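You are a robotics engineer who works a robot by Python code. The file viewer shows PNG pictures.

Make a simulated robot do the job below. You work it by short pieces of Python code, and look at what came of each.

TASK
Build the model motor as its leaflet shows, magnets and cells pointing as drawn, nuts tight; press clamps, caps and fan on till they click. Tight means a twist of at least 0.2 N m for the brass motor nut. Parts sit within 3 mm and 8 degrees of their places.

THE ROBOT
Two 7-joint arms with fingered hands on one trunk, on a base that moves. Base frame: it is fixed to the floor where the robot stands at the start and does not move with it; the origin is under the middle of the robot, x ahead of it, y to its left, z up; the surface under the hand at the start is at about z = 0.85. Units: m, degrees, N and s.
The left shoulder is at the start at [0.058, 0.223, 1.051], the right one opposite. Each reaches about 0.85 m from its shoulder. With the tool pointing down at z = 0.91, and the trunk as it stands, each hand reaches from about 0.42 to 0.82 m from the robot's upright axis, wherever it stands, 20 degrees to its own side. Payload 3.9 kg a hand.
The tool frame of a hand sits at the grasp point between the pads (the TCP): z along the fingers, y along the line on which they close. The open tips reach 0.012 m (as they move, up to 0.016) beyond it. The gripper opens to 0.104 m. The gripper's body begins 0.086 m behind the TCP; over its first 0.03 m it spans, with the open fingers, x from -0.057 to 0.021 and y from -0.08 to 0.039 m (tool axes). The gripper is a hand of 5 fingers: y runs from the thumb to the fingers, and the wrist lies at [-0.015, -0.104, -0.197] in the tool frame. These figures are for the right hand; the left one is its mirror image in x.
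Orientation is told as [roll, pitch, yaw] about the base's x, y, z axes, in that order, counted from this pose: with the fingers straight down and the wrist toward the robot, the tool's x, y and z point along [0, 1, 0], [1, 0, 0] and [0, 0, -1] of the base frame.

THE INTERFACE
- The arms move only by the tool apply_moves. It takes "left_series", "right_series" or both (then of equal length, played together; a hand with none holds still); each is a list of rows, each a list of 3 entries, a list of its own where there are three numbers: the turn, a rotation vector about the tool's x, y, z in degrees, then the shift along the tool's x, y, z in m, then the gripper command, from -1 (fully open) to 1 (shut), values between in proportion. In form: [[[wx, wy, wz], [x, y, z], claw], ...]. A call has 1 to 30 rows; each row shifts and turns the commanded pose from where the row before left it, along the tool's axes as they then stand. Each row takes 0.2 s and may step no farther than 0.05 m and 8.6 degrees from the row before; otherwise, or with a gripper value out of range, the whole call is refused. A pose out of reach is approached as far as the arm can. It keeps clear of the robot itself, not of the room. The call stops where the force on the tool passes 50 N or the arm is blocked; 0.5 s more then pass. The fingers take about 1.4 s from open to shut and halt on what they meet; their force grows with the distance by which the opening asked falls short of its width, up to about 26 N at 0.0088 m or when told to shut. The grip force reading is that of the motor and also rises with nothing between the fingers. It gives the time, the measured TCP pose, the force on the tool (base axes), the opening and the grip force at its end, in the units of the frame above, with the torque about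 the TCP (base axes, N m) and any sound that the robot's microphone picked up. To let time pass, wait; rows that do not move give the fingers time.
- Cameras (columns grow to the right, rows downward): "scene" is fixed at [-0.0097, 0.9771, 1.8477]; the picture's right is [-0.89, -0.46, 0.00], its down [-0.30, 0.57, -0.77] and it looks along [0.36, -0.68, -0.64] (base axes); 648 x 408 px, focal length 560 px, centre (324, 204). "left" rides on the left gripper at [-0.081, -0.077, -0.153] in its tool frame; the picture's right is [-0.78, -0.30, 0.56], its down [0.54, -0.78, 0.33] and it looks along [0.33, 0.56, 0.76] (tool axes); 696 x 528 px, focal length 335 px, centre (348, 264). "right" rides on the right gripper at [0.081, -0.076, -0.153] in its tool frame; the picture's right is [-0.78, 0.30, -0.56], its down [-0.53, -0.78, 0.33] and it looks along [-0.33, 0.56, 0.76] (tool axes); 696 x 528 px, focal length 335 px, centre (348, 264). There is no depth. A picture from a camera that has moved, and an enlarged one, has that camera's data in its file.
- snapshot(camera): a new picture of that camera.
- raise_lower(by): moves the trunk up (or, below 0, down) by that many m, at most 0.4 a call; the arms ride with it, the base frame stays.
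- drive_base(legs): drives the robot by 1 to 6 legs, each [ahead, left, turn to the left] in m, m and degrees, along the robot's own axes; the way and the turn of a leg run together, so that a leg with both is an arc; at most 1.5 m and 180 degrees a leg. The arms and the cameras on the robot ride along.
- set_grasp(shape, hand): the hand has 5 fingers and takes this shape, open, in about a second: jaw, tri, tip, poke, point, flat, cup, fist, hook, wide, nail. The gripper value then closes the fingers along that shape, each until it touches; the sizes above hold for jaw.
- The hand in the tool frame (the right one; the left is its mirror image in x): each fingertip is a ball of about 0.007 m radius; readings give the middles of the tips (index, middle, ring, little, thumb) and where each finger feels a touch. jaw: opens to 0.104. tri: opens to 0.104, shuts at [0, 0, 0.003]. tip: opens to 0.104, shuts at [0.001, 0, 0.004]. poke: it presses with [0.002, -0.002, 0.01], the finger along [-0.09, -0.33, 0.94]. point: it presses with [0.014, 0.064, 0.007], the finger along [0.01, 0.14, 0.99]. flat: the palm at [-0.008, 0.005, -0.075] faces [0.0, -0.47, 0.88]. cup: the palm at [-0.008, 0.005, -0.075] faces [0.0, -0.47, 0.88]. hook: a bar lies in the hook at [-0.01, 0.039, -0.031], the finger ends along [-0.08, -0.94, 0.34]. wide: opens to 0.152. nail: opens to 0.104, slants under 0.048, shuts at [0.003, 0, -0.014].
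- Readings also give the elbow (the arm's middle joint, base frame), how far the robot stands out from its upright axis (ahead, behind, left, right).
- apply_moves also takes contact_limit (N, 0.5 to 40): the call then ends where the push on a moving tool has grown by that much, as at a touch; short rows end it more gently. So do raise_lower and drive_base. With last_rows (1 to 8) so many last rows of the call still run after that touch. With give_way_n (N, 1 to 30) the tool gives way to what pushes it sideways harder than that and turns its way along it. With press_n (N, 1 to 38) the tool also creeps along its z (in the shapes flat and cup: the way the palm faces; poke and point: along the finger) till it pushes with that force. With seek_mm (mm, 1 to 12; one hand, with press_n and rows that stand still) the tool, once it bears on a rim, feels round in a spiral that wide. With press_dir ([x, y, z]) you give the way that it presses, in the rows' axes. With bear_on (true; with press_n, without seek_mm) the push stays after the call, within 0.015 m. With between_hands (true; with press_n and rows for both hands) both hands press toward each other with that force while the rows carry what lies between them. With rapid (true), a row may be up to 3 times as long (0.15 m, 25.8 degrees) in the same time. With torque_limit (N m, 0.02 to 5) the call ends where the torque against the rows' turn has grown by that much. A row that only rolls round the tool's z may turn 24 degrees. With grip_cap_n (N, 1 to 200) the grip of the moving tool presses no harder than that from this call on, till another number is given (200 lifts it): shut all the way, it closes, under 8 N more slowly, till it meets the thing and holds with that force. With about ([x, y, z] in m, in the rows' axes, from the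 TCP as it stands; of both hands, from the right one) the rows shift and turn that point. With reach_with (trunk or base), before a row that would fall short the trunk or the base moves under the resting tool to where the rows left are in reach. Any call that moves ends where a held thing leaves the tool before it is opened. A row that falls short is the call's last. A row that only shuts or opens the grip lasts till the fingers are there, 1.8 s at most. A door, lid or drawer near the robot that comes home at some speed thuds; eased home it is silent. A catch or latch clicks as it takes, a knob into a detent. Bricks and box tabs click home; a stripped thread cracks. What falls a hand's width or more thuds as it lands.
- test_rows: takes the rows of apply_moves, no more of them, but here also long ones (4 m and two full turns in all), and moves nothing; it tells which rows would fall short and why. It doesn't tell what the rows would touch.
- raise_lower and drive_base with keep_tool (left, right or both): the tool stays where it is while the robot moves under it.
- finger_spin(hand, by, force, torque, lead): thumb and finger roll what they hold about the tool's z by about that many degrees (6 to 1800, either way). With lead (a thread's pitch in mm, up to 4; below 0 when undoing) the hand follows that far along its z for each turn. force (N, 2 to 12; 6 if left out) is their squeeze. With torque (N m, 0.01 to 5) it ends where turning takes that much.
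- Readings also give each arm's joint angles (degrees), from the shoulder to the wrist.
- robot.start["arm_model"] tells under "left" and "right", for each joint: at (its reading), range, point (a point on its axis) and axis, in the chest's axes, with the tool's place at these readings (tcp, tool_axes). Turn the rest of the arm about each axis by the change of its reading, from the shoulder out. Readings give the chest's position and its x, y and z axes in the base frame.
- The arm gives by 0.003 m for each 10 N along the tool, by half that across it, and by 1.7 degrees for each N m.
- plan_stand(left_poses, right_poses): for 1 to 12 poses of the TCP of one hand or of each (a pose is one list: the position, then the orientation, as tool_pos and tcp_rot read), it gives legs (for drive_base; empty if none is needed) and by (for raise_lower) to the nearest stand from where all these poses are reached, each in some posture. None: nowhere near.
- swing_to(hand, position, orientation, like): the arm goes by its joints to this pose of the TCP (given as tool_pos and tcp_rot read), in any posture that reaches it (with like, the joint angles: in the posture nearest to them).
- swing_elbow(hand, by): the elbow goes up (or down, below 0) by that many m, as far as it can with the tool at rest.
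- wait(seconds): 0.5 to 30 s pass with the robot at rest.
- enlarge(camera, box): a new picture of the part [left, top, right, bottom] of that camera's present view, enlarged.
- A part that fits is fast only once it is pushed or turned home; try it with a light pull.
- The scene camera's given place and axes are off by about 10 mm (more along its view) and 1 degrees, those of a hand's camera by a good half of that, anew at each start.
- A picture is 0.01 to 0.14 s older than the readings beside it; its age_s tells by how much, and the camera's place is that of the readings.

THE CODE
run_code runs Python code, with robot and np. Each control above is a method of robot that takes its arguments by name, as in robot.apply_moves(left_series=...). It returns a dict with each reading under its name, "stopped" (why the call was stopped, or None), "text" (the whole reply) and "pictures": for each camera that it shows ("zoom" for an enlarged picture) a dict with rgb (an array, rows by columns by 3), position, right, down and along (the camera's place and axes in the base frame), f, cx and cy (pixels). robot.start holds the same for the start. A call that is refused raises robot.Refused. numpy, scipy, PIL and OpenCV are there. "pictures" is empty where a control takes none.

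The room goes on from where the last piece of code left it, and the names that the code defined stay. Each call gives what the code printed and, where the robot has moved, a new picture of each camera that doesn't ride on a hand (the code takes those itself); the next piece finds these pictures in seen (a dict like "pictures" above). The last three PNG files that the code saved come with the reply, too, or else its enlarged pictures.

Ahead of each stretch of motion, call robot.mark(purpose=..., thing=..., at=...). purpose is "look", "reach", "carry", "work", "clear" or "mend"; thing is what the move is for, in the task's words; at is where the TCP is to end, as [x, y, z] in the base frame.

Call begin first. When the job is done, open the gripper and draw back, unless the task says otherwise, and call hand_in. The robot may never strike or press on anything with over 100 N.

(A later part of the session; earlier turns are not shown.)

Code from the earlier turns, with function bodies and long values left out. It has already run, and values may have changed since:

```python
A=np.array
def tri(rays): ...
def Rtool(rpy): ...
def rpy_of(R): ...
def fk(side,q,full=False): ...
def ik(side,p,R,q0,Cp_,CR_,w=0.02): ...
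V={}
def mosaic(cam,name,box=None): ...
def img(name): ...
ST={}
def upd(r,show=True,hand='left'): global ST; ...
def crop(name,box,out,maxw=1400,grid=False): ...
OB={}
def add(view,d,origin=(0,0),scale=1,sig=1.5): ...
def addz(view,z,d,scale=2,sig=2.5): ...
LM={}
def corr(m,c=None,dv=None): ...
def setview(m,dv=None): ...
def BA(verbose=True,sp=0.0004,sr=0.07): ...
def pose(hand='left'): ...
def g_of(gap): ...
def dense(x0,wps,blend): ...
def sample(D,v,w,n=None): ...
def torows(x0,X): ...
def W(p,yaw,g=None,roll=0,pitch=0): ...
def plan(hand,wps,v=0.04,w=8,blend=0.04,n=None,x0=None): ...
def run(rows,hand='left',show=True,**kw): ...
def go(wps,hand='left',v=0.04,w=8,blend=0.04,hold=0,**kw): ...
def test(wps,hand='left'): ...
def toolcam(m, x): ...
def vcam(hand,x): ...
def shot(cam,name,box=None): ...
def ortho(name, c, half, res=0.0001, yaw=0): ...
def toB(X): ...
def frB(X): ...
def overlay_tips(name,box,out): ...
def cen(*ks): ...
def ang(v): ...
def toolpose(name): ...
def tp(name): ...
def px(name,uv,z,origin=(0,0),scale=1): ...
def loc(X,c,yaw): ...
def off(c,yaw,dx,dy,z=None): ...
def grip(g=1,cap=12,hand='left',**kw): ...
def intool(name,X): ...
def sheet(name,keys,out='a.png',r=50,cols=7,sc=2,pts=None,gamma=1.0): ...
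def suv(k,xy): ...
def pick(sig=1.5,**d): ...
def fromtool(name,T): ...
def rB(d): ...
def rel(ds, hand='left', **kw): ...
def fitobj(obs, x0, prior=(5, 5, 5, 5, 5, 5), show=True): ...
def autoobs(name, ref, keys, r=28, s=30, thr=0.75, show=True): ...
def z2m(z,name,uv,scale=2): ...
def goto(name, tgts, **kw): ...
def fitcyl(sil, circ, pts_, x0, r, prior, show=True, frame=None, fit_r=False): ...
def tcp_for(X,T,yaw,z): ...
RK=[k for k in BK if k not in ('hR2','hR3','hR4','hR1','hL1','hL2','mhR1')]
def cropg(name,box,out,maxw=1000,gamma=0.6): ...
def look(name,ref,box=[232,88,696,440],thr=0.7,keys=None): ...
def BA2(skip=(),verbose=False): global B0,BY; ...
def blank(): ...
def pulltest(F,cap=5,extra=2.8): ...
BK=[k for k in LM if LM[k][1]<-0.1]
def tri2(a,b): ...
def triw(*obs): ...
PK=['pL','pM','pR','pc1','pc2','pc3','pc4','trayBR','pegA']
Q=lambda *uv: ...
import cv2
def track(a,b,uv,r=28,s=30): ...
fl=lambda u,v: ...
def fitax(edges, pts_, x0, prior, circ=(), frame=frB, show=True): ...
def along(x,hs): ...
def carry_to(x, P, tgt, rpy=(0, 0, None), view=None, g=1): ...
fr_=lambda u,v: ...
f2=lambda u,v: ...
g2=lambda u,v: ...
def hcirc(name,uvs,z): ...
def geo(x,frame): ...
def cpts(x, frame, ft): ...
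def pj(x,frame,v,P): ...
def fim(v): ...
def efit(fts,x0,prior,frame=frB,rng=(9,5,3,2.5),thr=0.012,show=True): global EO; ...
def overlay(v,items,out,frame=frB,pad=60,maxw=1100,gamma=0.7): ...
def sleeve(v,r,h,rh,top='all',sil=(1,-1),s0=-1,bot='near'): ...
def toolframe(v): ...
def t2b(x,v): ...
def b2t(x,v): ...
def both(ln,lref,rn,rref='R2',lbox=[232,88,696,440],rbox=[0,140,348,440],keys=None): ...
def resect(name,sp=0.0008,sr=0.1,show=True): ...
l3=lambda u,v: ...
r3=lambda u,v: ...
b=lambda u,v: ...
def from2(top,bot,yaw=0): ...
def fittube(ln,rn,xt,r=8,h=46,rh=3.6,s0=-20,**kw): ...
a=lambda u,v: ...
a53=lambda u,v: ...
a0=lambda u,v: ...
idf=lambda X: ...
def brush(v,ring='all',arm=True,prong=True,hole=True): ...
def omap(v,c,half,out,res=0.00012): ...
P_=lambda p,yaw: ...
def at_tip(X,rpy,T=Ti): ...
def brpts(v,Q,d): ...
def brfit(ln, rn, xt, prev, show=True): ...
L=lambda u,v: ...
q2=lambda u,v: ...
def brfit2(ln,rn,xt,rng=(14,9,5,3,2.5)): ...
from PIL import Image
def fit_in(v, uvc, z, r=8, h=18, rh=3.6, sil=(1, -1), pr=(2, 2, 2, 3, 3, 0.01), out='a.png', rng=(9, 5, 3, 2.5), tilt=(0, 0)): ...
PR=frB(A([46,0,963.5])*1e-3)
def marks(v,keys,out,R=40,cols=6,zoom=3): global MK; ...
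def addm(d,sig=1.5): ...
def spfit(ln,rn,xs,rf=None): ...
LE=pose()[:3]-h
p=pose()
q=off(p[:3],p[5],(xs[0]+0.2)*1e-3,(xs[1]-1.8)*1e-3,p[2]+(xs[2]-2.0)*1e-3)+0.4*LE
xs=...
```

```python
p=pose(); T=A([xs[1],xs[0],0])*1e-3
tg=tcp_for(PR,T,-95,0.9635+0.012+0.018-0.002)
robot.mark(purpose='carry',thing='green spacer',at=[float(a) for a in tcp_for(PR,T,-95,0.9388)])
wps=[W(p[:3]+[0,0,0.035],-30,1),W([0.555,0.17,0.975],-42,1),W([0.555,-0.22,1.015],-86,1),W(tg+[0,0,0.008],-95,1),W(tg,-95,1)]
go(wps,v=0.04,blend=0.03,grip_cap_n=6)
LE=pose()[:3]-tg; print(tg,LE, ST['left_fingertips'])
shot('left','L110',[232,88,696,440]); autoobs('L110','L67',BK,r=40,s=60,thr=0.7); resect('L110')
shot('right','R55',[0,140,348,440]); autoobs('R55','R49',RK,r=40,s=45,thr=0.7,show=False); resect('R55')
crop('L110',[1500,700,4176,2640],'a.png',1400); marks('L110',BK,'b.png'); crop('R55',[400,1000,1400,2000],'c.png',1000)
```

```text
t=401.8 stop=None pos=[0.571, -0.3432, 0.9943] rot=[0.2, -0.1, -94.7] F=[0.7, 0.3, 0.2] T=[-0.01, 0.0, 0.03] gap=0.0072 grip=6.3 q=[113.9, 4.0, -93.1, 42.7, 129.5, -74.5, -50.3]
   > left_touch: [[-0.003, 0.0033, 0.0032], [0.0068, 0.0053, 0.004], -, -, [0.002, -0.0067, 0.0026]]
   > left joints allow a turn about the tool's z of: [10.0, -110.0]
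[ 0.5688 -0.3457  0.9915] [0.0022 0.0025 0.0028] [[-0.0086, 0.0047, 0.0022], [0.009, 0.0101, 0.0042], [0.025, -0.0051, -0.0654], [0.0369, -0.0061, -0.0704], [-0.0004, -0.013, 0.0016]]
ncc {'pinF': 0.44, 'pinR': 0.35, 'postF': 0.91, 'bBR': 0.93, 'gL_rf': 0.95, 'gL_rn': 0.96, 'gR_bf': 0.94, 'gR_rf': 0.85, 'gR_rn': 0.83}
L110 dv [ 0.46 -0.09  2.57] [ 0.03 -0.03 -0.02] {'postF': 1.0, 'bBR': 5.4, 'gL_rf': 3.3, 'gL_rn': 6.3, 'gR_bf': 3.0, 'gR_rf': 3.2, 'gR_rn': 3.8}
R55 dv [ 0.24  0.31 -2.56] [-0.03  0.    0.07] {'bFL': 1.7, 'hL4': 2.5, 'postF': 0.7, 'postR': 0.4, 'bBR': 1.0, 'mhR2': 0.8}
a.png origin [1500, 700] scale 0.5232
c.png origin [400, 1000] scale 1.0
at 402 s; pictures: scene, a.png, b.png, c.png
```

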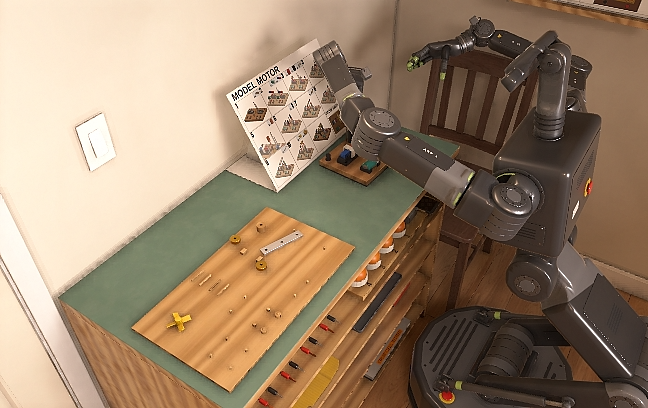

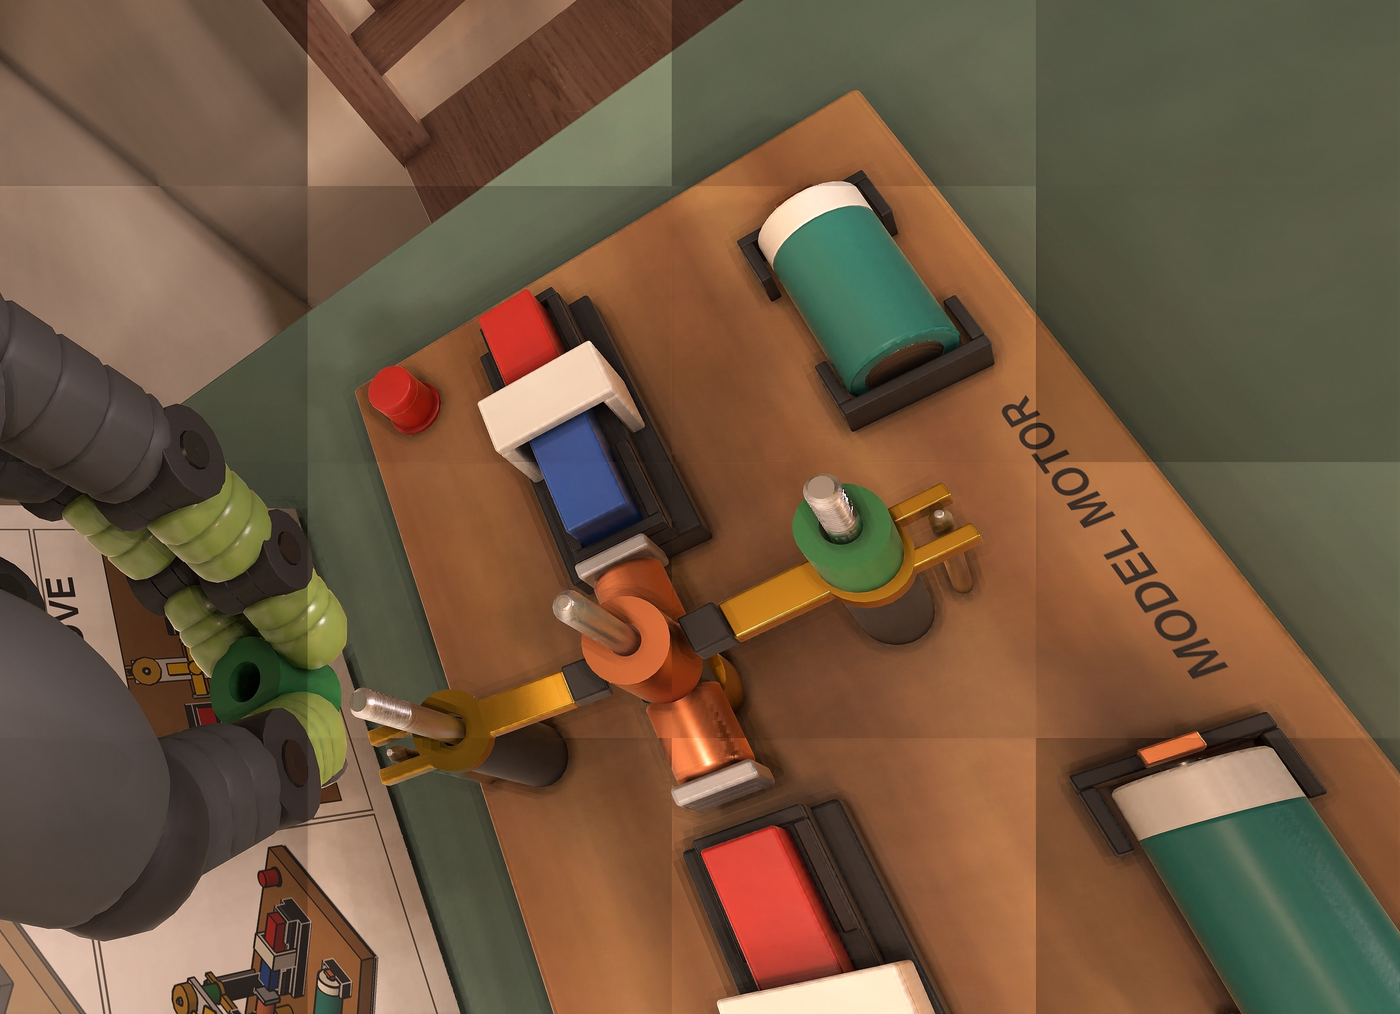

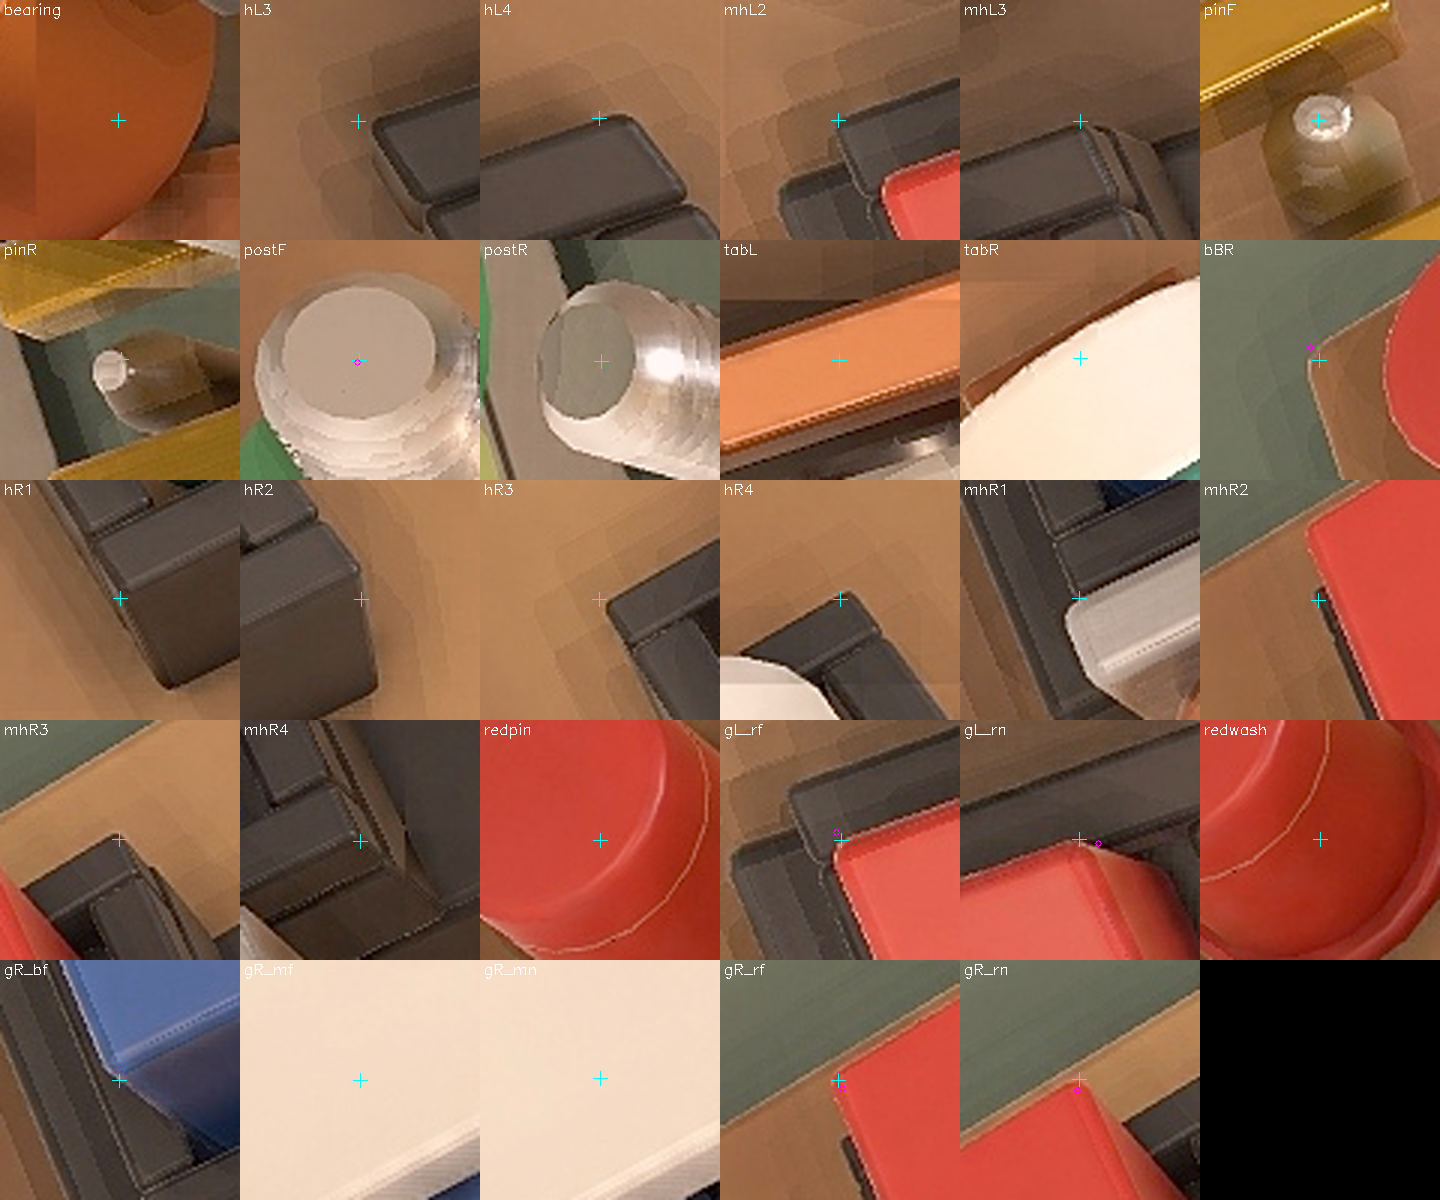

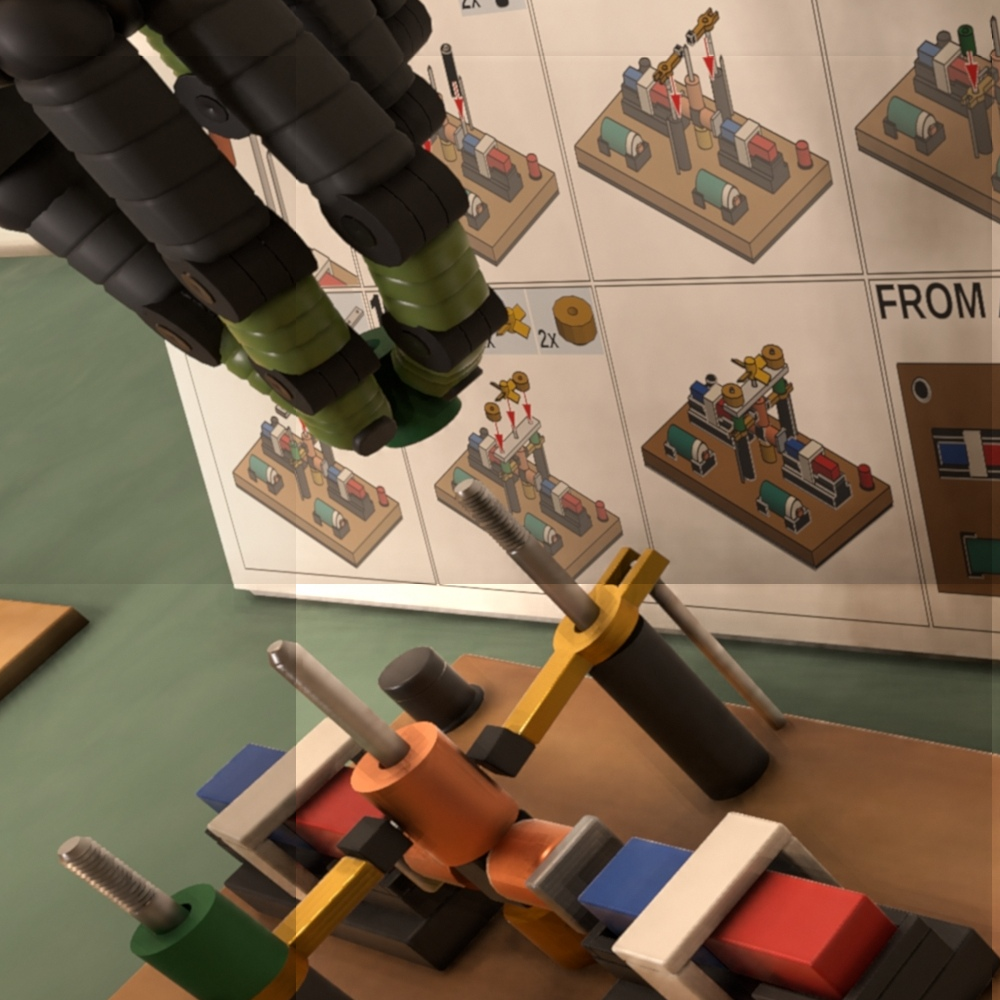

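```python
for k in ['gL_rn','gL_rf','bBR','gR_rn','gR_rf','gR_bf']: OB.pop(('L110',k),None)
addm({'postR':(588,362),'postF':(360,353)},sig=0.7)
addm({'pinF':(1322,117),'pinR':(110,370),'hL3':(376,122),'hL4':(622,118),'mhL2':(838,120),'mhL3':(1078,127),'bBR':(1312,357),'hR4':(845,594),'mhR3':(117,836),'gL_rf':(838,846),'gL_rn':(1076,847),'gR_rf':(840,1080),'gR_rn':(1080,1085),'gR_bf':(115,1070)},sig=2.5)
resect('L110'); print('tool',np.round(toB(tp('L110')[:3])*1e3,2),np.round(tp('L110')[3:],2))
xs=fit_in('L110',(1500+245/0.5232,700+683/0.5232),2.1,sil=(),pr=(2,2,1,3,3,0.01))
along(t2b(xs,'L110'),(0,-18))
rf=lambda rn:[('c',rn,-18,8,(-10,70))]
xb,f=spfit('L110','R55',xs,rf); print(b2t(xb,'L110'))
overlay('R55',[(xb,f)],'b.png',maxw=800,pad=120)
```

```text
L110 dv [ 0.48 -0.07  1.26] [-0.07 -0.04 -0.03] {'postF': 0.1, 'postR': 0.0, 'pinF': 0.8, 'pinR': 2.3, 'hL3': 2.5, 'hL4': 1.7, 'mhL2': 2.4, 'mhL3': 1.3, 'bBR': 1.2, 'hR4': 1.3, 'mhR3': 0.4, 'gL_rf': 0.9, 'gL_rn': 1.6, 'gR_rf': 2.4, 'gR_rn': 4.0, 'gR_bf': 3.0}
tool [ 46.45  -0.57 993.  ] [  0.07  -0.1  -94.72]
efit [-0.24  3.79  2.29 -2.07  3.1   0.  ] sd [0.25 0.29 0.48 0.33 0.59 0.01] [(25, 0.2), (43, 0.1), (10, 0.2)]
a.png origin [1751, 1767] scale 1.6334
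0 [ 50.21  -0.01 995.29]
-18 [ 49.51   0.87 977.33]
efit [ 49.85   0.23 995.84  -1.9    3.41 -85.16] sd [0.08 0.06 0.11 0.33 0.53 0.01] [(29, 0.2), (41, 0.2), (9, 0.4), (10, 0.1)]
0 [ 49.85   0.23 995.84]
-18 [ 49.17   1.25 977.88]
[-0.5132  3.4602  2.8384 -1.978   3.5025 -0.0005]
b.png origin [706, 1284] scale 2.9091
at 402 s; pictures: a.png, b.png
```

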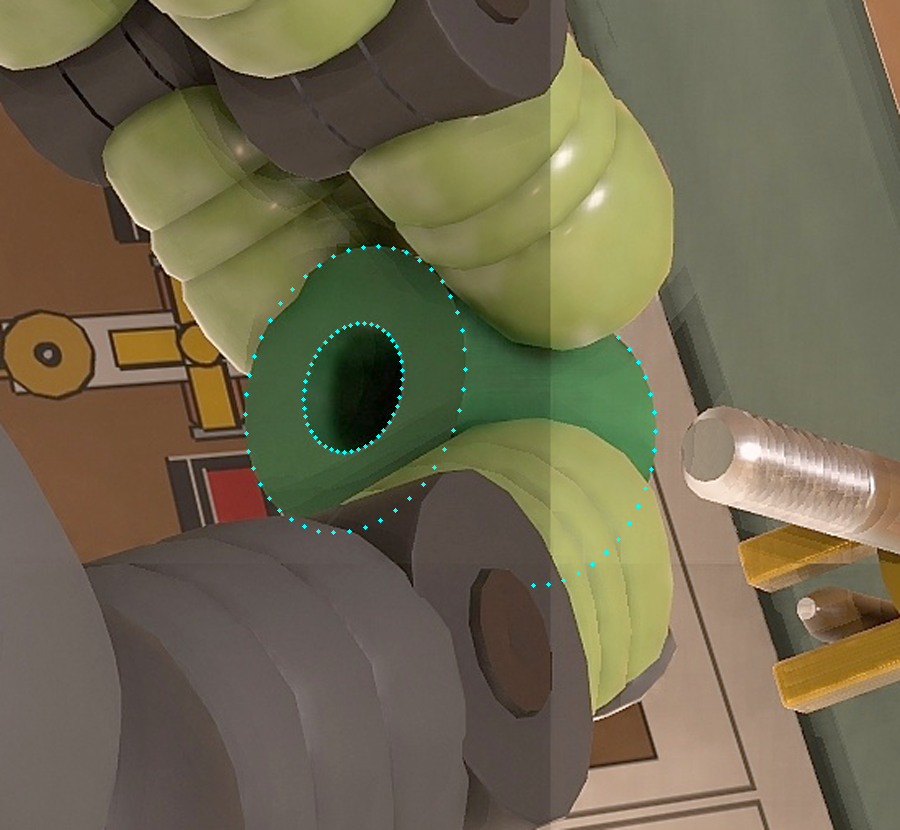

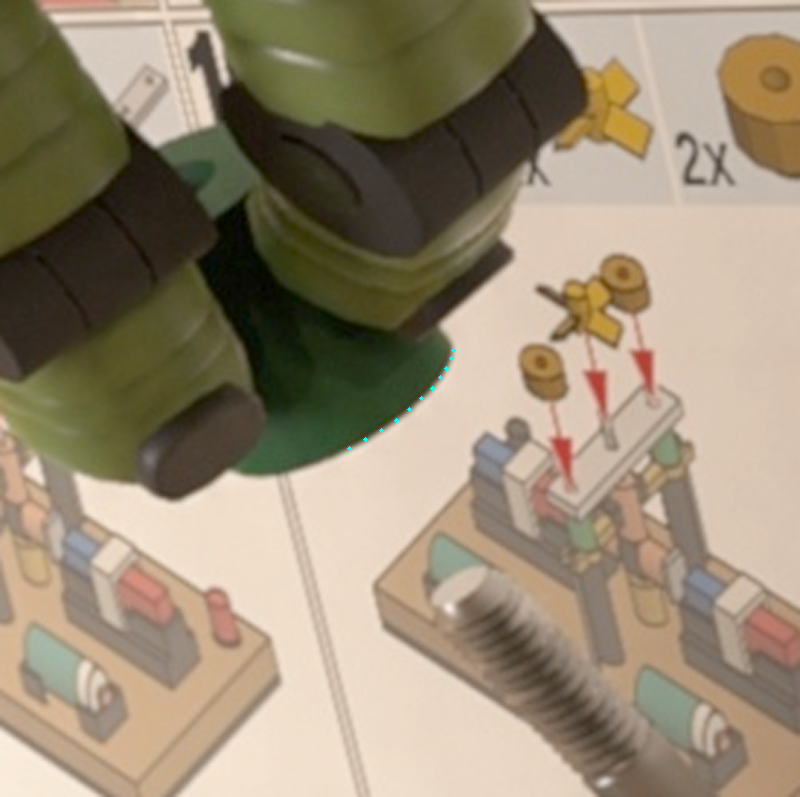

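```python
w=carry_to(xb,[0,0,-18],[46,0,966.0],rpy=(-0.3,0.5,None),view='L110'); w[:3]=list(A(w[:3])+0.3*LE)
go([w],v=0.004,contact_limit=3,grip_cap_n=6); print(np.round(w,4))
xs=b2t(xb,'L110')
both('L111','L110','R56','R49')
rf=lambda rn:[('c',rn,-18,8,(-30,70))]
xb,f=spfit('L111','R56',xs,rf); print(b2t(xb,'L111'))
overlay('R56',[(xb,f)],'a.png',maxw=700,pad=100); overlay('L111',[(xb,f)],'b.png',maxw=800,pad=150)
```

```text
t=403.0 stop=None pos=[0.5685, -0.3432, 0.9824] rot=[2.0, -2.9, -94.7] F=[0.5, -0.1, 0.3] T=[0.0, -0.01, 0.04] gap=0.0077 grip=5.9 q=[112.4, 8.7, -92.5, 51.3, 128.3, -68.4, -49.0]
   > left_touch: [[-0.0031, 0.0019, 0.0037], [0.0076, 0.0061, 0.0042], -, -, [0.0025, -0.0071, 0.0028]]
   > left joints allow a turn about the tool's z of: [20.0, -120.0]
[  0.568   -0.3423   0.9832   1.8044  -3.0062 -94.7982   1.    ]
L111 dv [0.42 0.18 0.09] [-0.11  0.01 -0.09] {'hL3': 0.6, 'hL4': 0.8, 'mhL3': 2.6, 'pinF': 1.7, 'postF': 0.4, 'hR4': 1.6, 'gL_rn': 5.3, 'gR_rn': 5.5}
tool [ 42.57   1.14 981.35] [  1.99  -2.97 -94.8 ]
efit [ 46.34   1.87 983.72  -0.72  -0.07 -85.13] sd [0.14 0.1  0.18 0.46 0.68 0.01] [(27, 0.3), (42, 0.1), (6, 0.5), (7, 0.8)]
0 [ 46.34   1.87 983.72]
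-18 [ 46.12   1.83 965.72]
[-0.2951  3.8976  2.2514 -2.7073  2.9046  0.0203]
a.png origin [743, 1359] scale 2.8455
b.png origin [1751, 1768] scale 1.4519
at 403 s; pictures: scene, a.png, b.png
```

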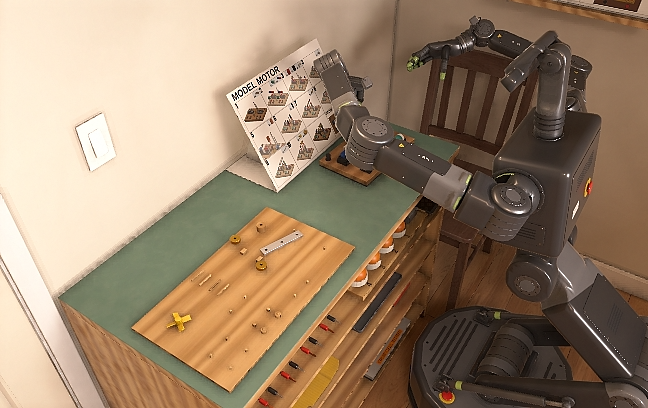

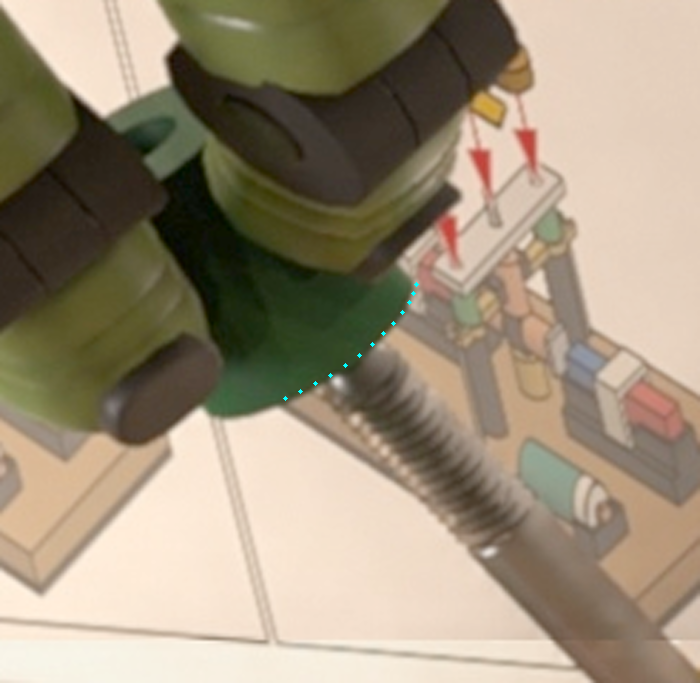

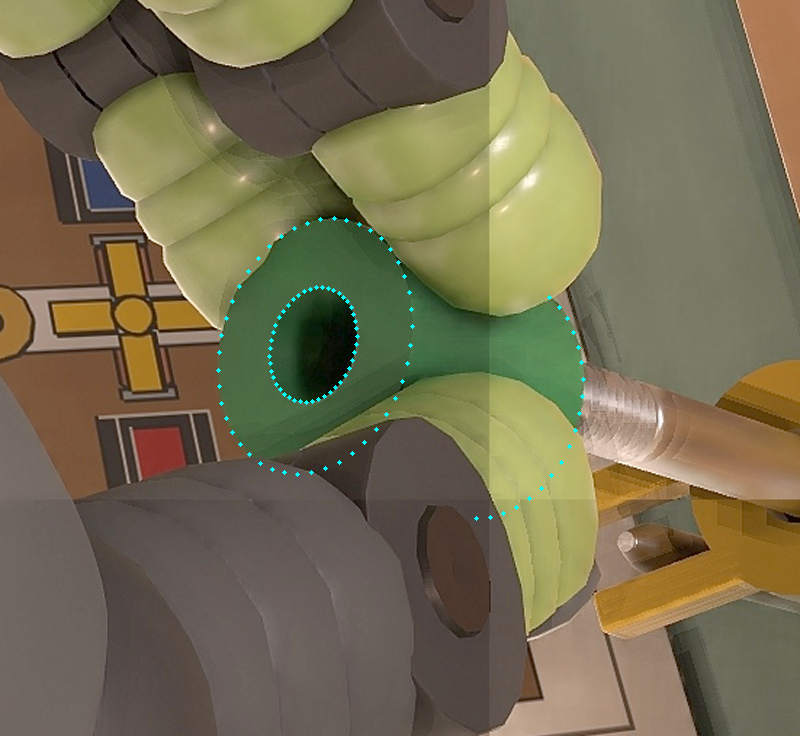

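```python
rel([(-0.1,-1.7,-0.5),(-0.1,-1.7,-11.5)],v=0.002,blend=0.001,contact_limit=3,grip_cap_n=6)
xs=b2t(xb,'L111')
both('L112','L111','R57','R49')
xb,f=spfit('L112','R57',xs,rf); print(b2t(xb,'L112'))
overlay('R57',[(xb,f)],'a.png',maxw=700,pad=100); overlay('L112',[(xb,f)],'b.png',maxw=800,pad=200)
```

```text
t=405.1 stop=None pos=[0.5667, -0.344, 0.9703] rot=[1.9, -3.1, -94.7] F=[1.4, -0.9, 0.6] T=[-0.03, 0.0, -0.03] gap=0.0066 grip=4.5 q=[111.4, 9.4, -92.6, 53.0, 127.5, -67.1, -48.6]
   > left_touch: [[-0.002, 0.0025, 0.0037], [0.0069, 0.0068, 0.0034], -, -, [0.0017, -0.0072, 0.003]]
   > left joints allow a turn about the tool's z of: [20.0, -120.0]
L112 dv [ 0.12  0.39 -0.06] [-0.14  0.02 -0.06] {'hL3': 0.4, 'hL4': 1.1, 'mhL3': 2.5, 'pinF': 2.3, 'postF': 0.5, 'hR4': 1.4, 'gL_rn': 5.8, 'gR_rn': 6.7}
tool [ 40.81  -0.34 970.67] [  1.99  -3.03 -94.83]
efit [ 44.89   0.65 973.09   3.41  -1.99 -85.16] sd [0.12 0.08 0.13 0.76 0.87 0.01] [(23, 0.8), (40, 0.4), (2, 0.7), (9, 0.4)]
0 [ 44.89   0.65 973.09]
-18 [ 46.01   0.12 955.13]
[-0.5163  4.2342  2.3033  1.4273  1.0379  0.0849]
a.png origin [786, 1395] scale 2.8807
b.png origin [1694, 1722] scale 1.2365
at 405 s; pictures: scene, a.png, b.png
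```

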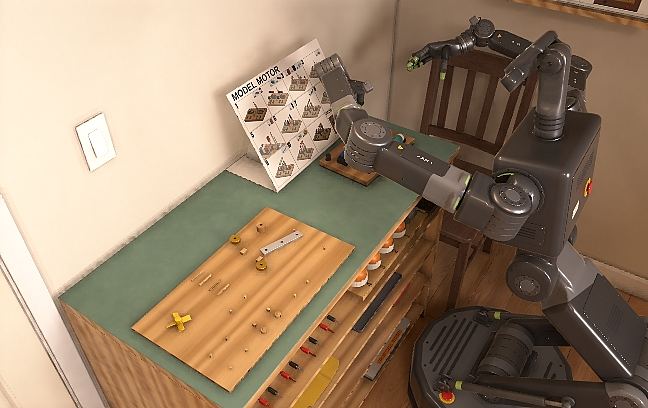

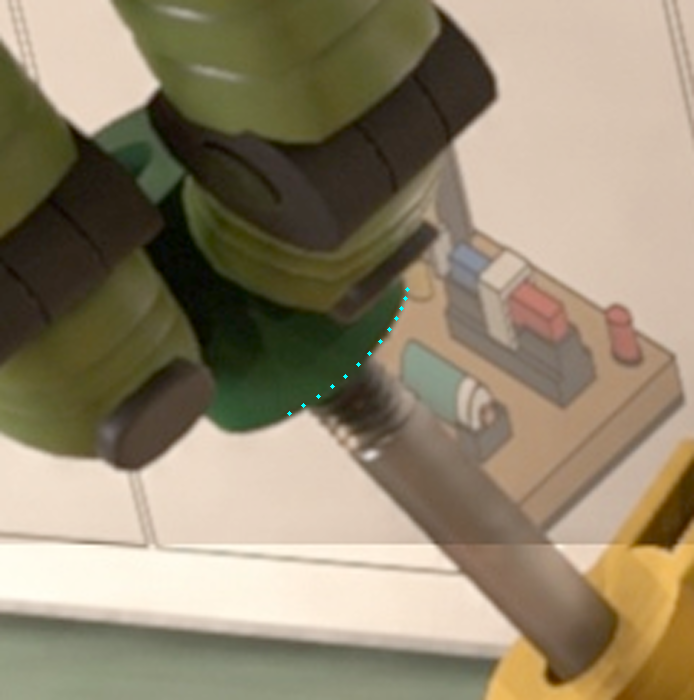

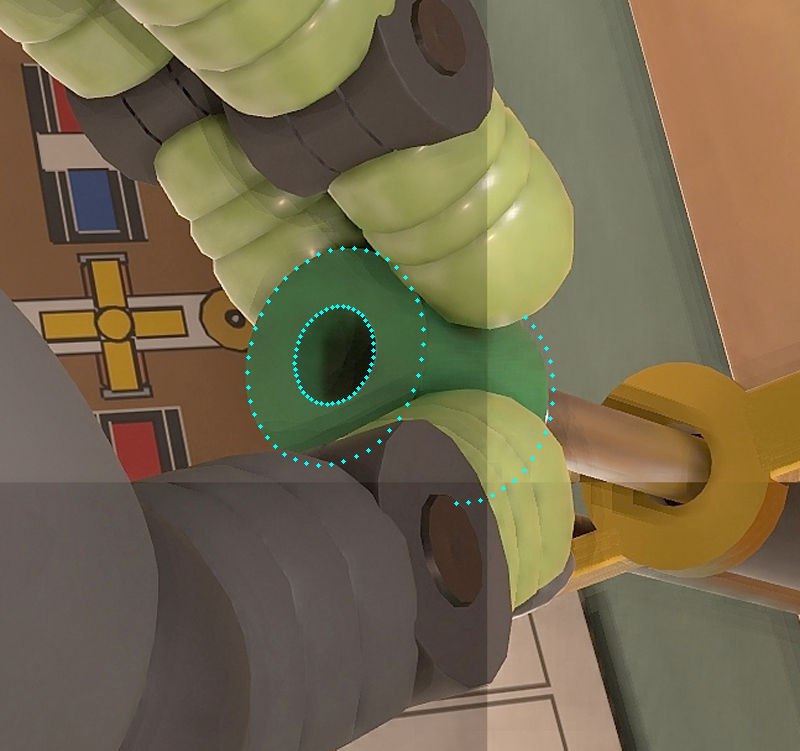

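```python
r=rel([(1.3,-0.3,-4),(1.3,-0.3,-28.0)],v=0.005,blend=0.002,contact_limit=4,grip_cap_n=6)
if not r['stopped']: r=rel([(0,0,-6.5)],v=0.0015,contact_limit=2.5,grip_cap_n=6)
xs=b2t(xb,'L112'); xs[3:5]=[-2,3]
both('L113','L112','R58','R49')
xb,f=spfit('L113','R58',xs,rf); print(b2t(xb,'L113'))
overlay('R58',[(xb,f)],'a.png',maxw=900,pad=220); overlay('L113',[(xb,f)],'b.png',maxw=1000,pad=300)
```

```text
t=407.0 stop=None pos=[0.5663, -0.345, 0.9414] rot=[1.9, -3.1, -94.8] F=[0.2, 0.9, 0.4] T=[-0.01, 0.01, 0.01] gap=0.0058 grip=3.8 q=[108.6, 9.9, -92.7, 54.7, 125.7, -64.7, -48.9]
   > left_touch: [[-0.0024, 0.0025, 0.003], [0.008, 0.0069, 0.0041], -, -, [0.0021, -0.007, 0.0025]]
   > left joints allow a turn about the tool's z of: [20.0, -120.0]
t=408.9 stop=stopped in row 6 (left hand): the force on the tool changed by as much as was asked; the commanded pose now lies on the row's line, as far along as the tool got pos=[0.5678, -0.3451, 0.9399] rot=[1.9, -3.1, -94.7] F=[0.7, 0.1, 0.5] T=[0.01, 0.0, 0.0] gap=0.0063 grip=5.2 q=[108.1, 9.8, -92.4, 54.5, 125.3, -64.6, -49.0]
   > left_touch: [[-0.002, 0.0014, 0.0029], [0.0082, 0.0065, 0.0033], -, -, [0.0013, -0.0073, 0.0026]]
   > left joints allow a turn about the tool's z of: [20.0, -130.0]
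   > stopped in row 6 (left hand): the force on the tool changed by as much as was asked; the commanded pose now lies on the row's line, as far along as the tool got
L113 dv [ 0.44  0.28 -0.73] [-0.18  0.   -0.06] {'hL3': 0.6, 'hL4': 1.8, 'mhL3': 1.9, 'pinF': 5.4, 'postF': 0.7, 'hR4': 1.8, 'gL_rn': 11.1, 'gR_rn': 6.8}
tool [ 42.38  -1.49 938.75] [  1.95  -3.03 -94.82]
efit [ 46.93  -1.03 941.09   0.28  -0.31 -85.08] sd [0.11 0.1  0.14 0.4  0.7  0.01] [(25, 0.4), (20, 0.3), (9, 0.2), (9, 0.3)]
0 [ 46.93  -1.03 941.09]
-18 [ 47.02  -1.12 923.09]
[ 0.0458  4.6473  2.1781 -1.6688  2.7232  0.0943]
a.png origin [776, 1382] scale 1.875
b.png origin [1593, 1619] scale 1.1765
at 409 s; pictures: scene, a.png, b.png
```

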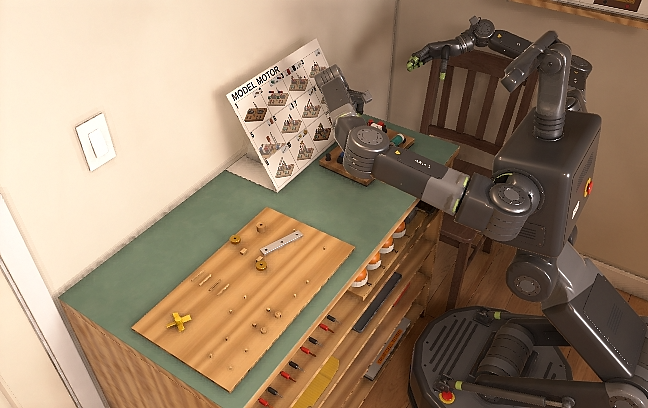

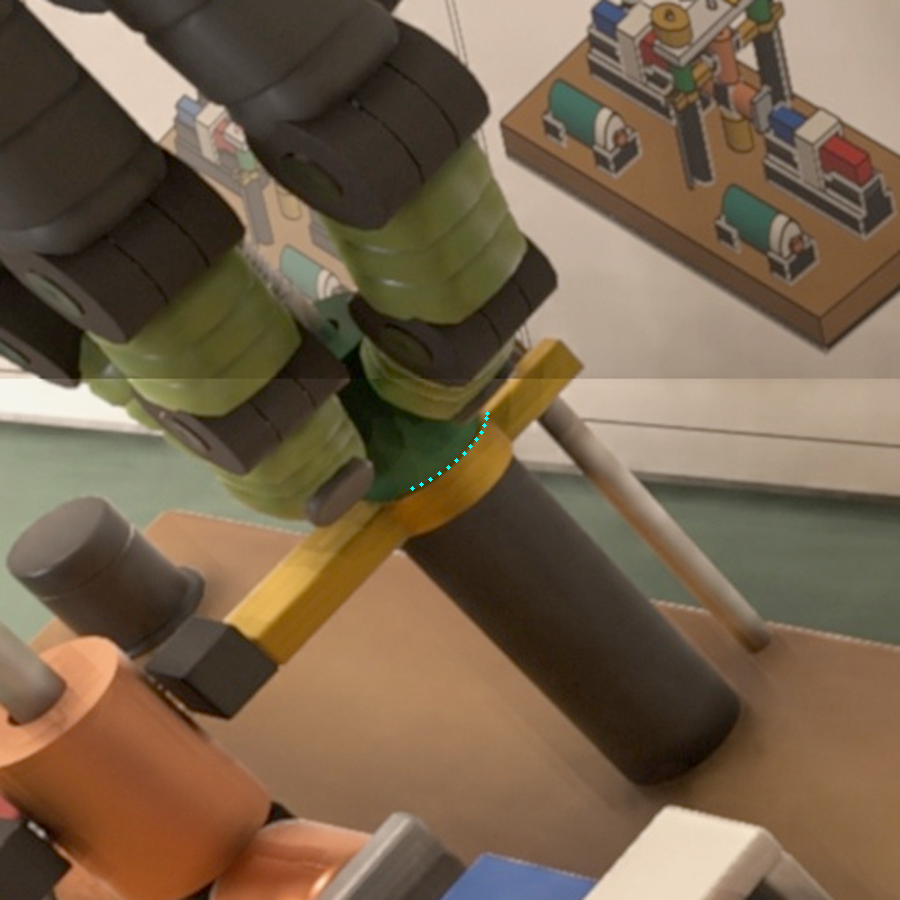

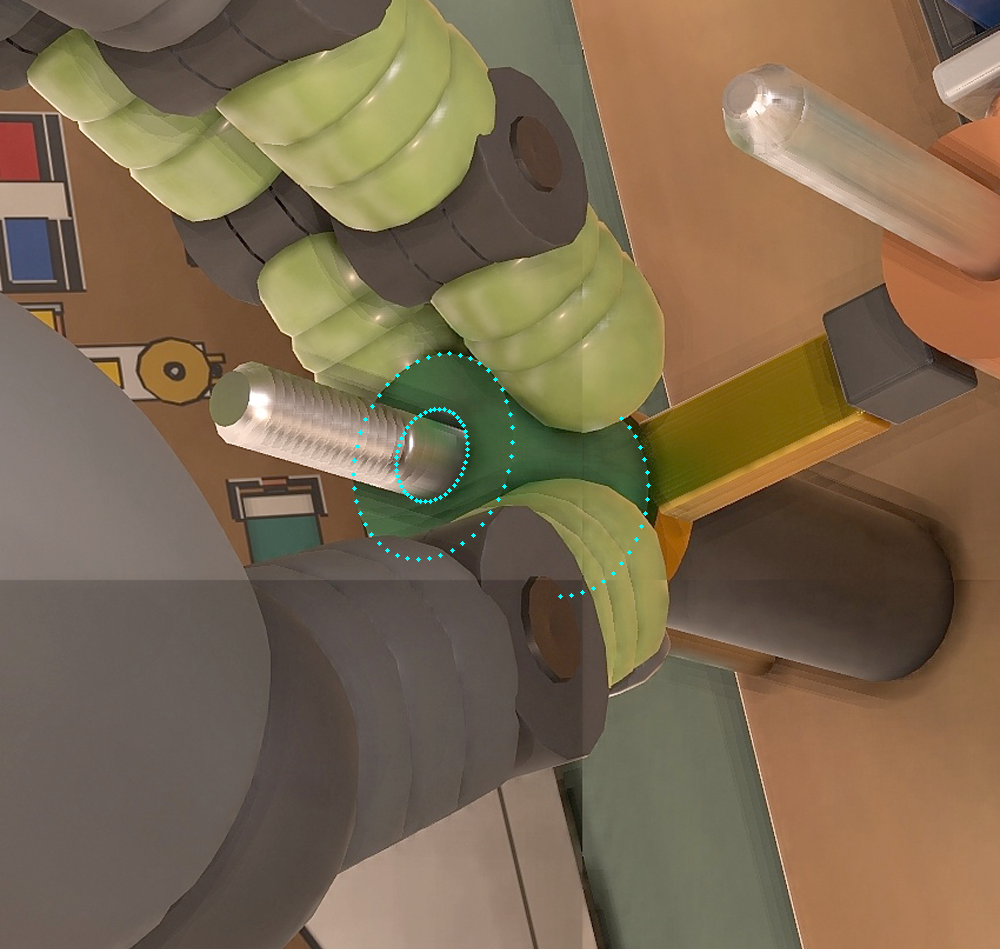

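```python
for k in ['L%d'%i for i in range(76,99)]:
    if k in V and V[k].get('x') is not None: print(k,np.round(V[k]['x'],4).tolist(),np.round(V[k]['tips']*1e3,1).tolist())
ims=[]
for k in ['R34','R36','R38','R40','R42','R44','R45','R46','R47']:
    if k in V: 
        t=cv2.resize(img(k)[900:2200,0:1300],(480,480),interpolation=cv2.INTER_AREA).copy(); cv2.putText(t,k,(5,20),0,0.7,(255,255,0),2); ims.append(t)
while len(ims)<9: ims.append(np.zeros((480,480,3),np.uint8))
Image.fromarray(np.vstack([np.hstack(ims[i:i+3]) for i in (0,3,6)])).save('a.png')
cropg('L88',[1400,1200,3000,2600],'b.png',1000); cropg('L94',[1400,1200,3000,2600],'c.png',1000)
```

```text
L76 [0.6276, 0.2236, 0.8964, 0.3, -0.3, 45.5] [[-2.3, 21.0, -13.8], [9.2, -4.5, -47.9], [24.9, -7.1, -54.6], [36.6, -8.1, -62.7], [-1.8, -22.1, -14.9]]
L77 [0.6098, 0.227, 0.8912, 0.0, 4.7, -52.2] [[0.6, 33.2, -11.7], [8.7, -3.8, -46.9], [24.9, -7.1, -54.6], [36.6, -8.1, -62.7], [-0.3, -34.1, -12.4]]
L78 [0.6057, 0.2327, 0.8578, -0.4, 3.4, -55.8] [[0.6, 33.2, -11.7], [8.7, -3.8, -46.9], [24.9, -7.1, -54.6], [36.6, -8.1, -62.7], [-0.3, -34.1, -12.4]]
L79 [0.6215, 0.2527, 0.858, 0.0, 2.7, -56.4] [[-1.4, 33.2, -10.7], [8.7, -3.8, -46.9], [24.9, -7.1, -54.6], [36.6, -8.1, -62.7], [-0.3, -34.1, -12.4]]
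L80 [0.6339, 0.2369, 0.8574, 0.2, -0.1, -70.9] [[-1.7, 21.1, -14.3], [8.7, -3.8, -46.9], [24.9, -7.1, -54.6], [36.6, -8.1, -62.7], [-1.4, -21.3, -15.2]]
L81 [0.6337, 0.2365, 0.8508, 0.1, -0.2, -70.7] [[-3.9, 14.0, -14.2], [9.1, -4.9, -49.1], [26.3, -7.4, -58.8], [36.1, -8.2, -64.2], [-3.5, -15.0, -15.8]]
L82 [0.632, 0.2357, 0.864, 0.1, -0.1, -70.7] [[-3.5, 11.7, -12.4], [9.2, -3.1, -55.7], [25.4, -6.1, -63.5], [36.0, -7.3, -68.8], [-2.5, -15.0, -14.6]]
L83 [0.5713, -0.3461, 0.9679, -8.0, 4.4, -79.6] [[-3.1, 12.1, -14.6], [9.5, -3.2, -57.0], [25.2, -5.4, -64.3], [36.8, -5.2, -69.1], [-2.5, -15.0, -14.6]]
L84 [0.5722, -0.3436, 0.9595, -13.8, 5.6, -81.2] [[-3.1, 12.1, -14.6], [9.5, -3.2, -57.0], [25.2, -5.4, -64.3], [36.8, -5.2, -69.1], [-2.5, -15.0, -14.6]]
L85 [0.5741, -0.3458, 0.9491, -13.8, 5.6, -81.2] [[-3.1, 12.1, -14.6], [9.5, -3.2, -57.0], [25.2, -5.4, -64.3], [36.8, -5.2, -69.1], [-2.5, -15.0, -14.6]]
L86 [0.5736, -0.3451, 0.9245, -13.7, 5.6, -81.2] [[-3.6, 11.6, -14.2], [9.5, -3.2, -57.0], [25.2, -5.4, -64.3], [36.8, -5.2, -69.1], [-2.1, -15.3, -14.4]]
L87 [0.5745, -0.3462, 0.9121, -13.9, 5.4, -78.0] [[-3.6, 11.6, -14.2], [9.5, -3.2, -57.0], [25.2, -5.4, -64.3], [36.8, -5.2, -69.1], [-2.1, -15.3, -14.4]]
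L88 [0.575, -0.3451, 0.9722, -7.9, 2.6, -78.1] [[-2.7, 21.8, -14.3], [8.8, -2.9, -47.7], [24.9, -7.4, -55.8], [35.7, -7.5, -62.8], [-2.3, -22.8, -15.3]]
L89 [0.436, 0.2539, 0.8826, 7.8, 3.4, 129.9] [[-0.9, 29.8, -14.5], [8.8, -2.9, -47.7], [25.0, -6.7, -55.0], [35.7, -7.5, -62.8], [-1.0, -30.0, -15.0]]
L90 [0.4354, 0.2551, 0.8552, 6.9, 2.8, 130.4] [[-0.9, 29.8, -14.5], [8.8, -2.9, -47.7], [25.0, -6.7, -55.0], [35.7, -7.5, -62.8], [-1.0, -30.0, -15.0]]
L91 [0.464, 0.2483, 0.8526, 7.0, 2.7, 129.8] [[-0.9, 29.8, -14.5], [8.8, -2.9, -47.7], [25.0, -6.7, -55.0], [35.7, -7.5, -62.8], [-1.0, -30.0, -15.0]]
L92 [0.4508, 0.2554, 0.8572, 0.0, 0.3, 136.1] [[-2.0, 20.5, -13.9], [8.7, -4.0, -47.8], [24.7, -7.2, -55.5], [36.6, -8.3, -62.3], [-0.9, -22.9, -15.2]]
L93 [0.4504, 0.2572, 0.8627, 0.1, 0.4, 136.1] [[-4.5, 11.3, -14.4], [7.2, -1.8, -57.4], [25.0, -5.9, -64.2], [37.5, -5.8, -68.6], [-2.9, -15.0, -14.8]]
L94 [0.4817, -0.3285, 0.9698, -18.5, 4.4, 58.5] [[-4.5, 11.3, -14.4], [7.2, -1.8, -57.4], [24.8, -4.5, -64.0], [37.5, -5.8, -68.6], [-2.9, -15.0, -14.8]]
L95 [0.4823, -0.3282, 0.9596, -21.7, 4.2, 56.2] [[-4.5, 11.3, -14.4], [7.2, -1.8, -57.4], [24.8, -4.5, -64.0], [37.5, -5.8, -68.6], [-2.9, -15.0, -14.8]]
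L96 [0.4829, -0.3293, 0.9503, -21.6, 4.0, 56.1] [[-4.5, 11.3, -14.4], [7.2, -1.8, -57.4], [24.8, -4.5, -64.0], [37.5, -5.8, -68.6], [-2.9, -15.0, -14.8]]
L97 [0.4833, -0.3296, 0.9229, -21.6, 3.0, 57.6] [[-4.5, 11.3, -14.4], [7.2, -1.8, -57.4], [24.8, -4.5, -64.0], [37.5, -5.8, -68.6], [-2.9, -15.0, -14.8]]
L98 [0.4829, -0.3281, 0.9138, -21.8, 3.2, 59.1] [[-4.5, 11.3, -14.4], [7.2, -1.8, -57.4], [24.8, -4.5, -64.0], [37.5, -5.8, -68.6], [-2.9, -15.0, -14.8]]
b.png origin [1400, 1200] scale 0.625
c.png origin [1400, 1200] scale 0.625
at 409 s; pictures: a.png, b.png, c.png
```

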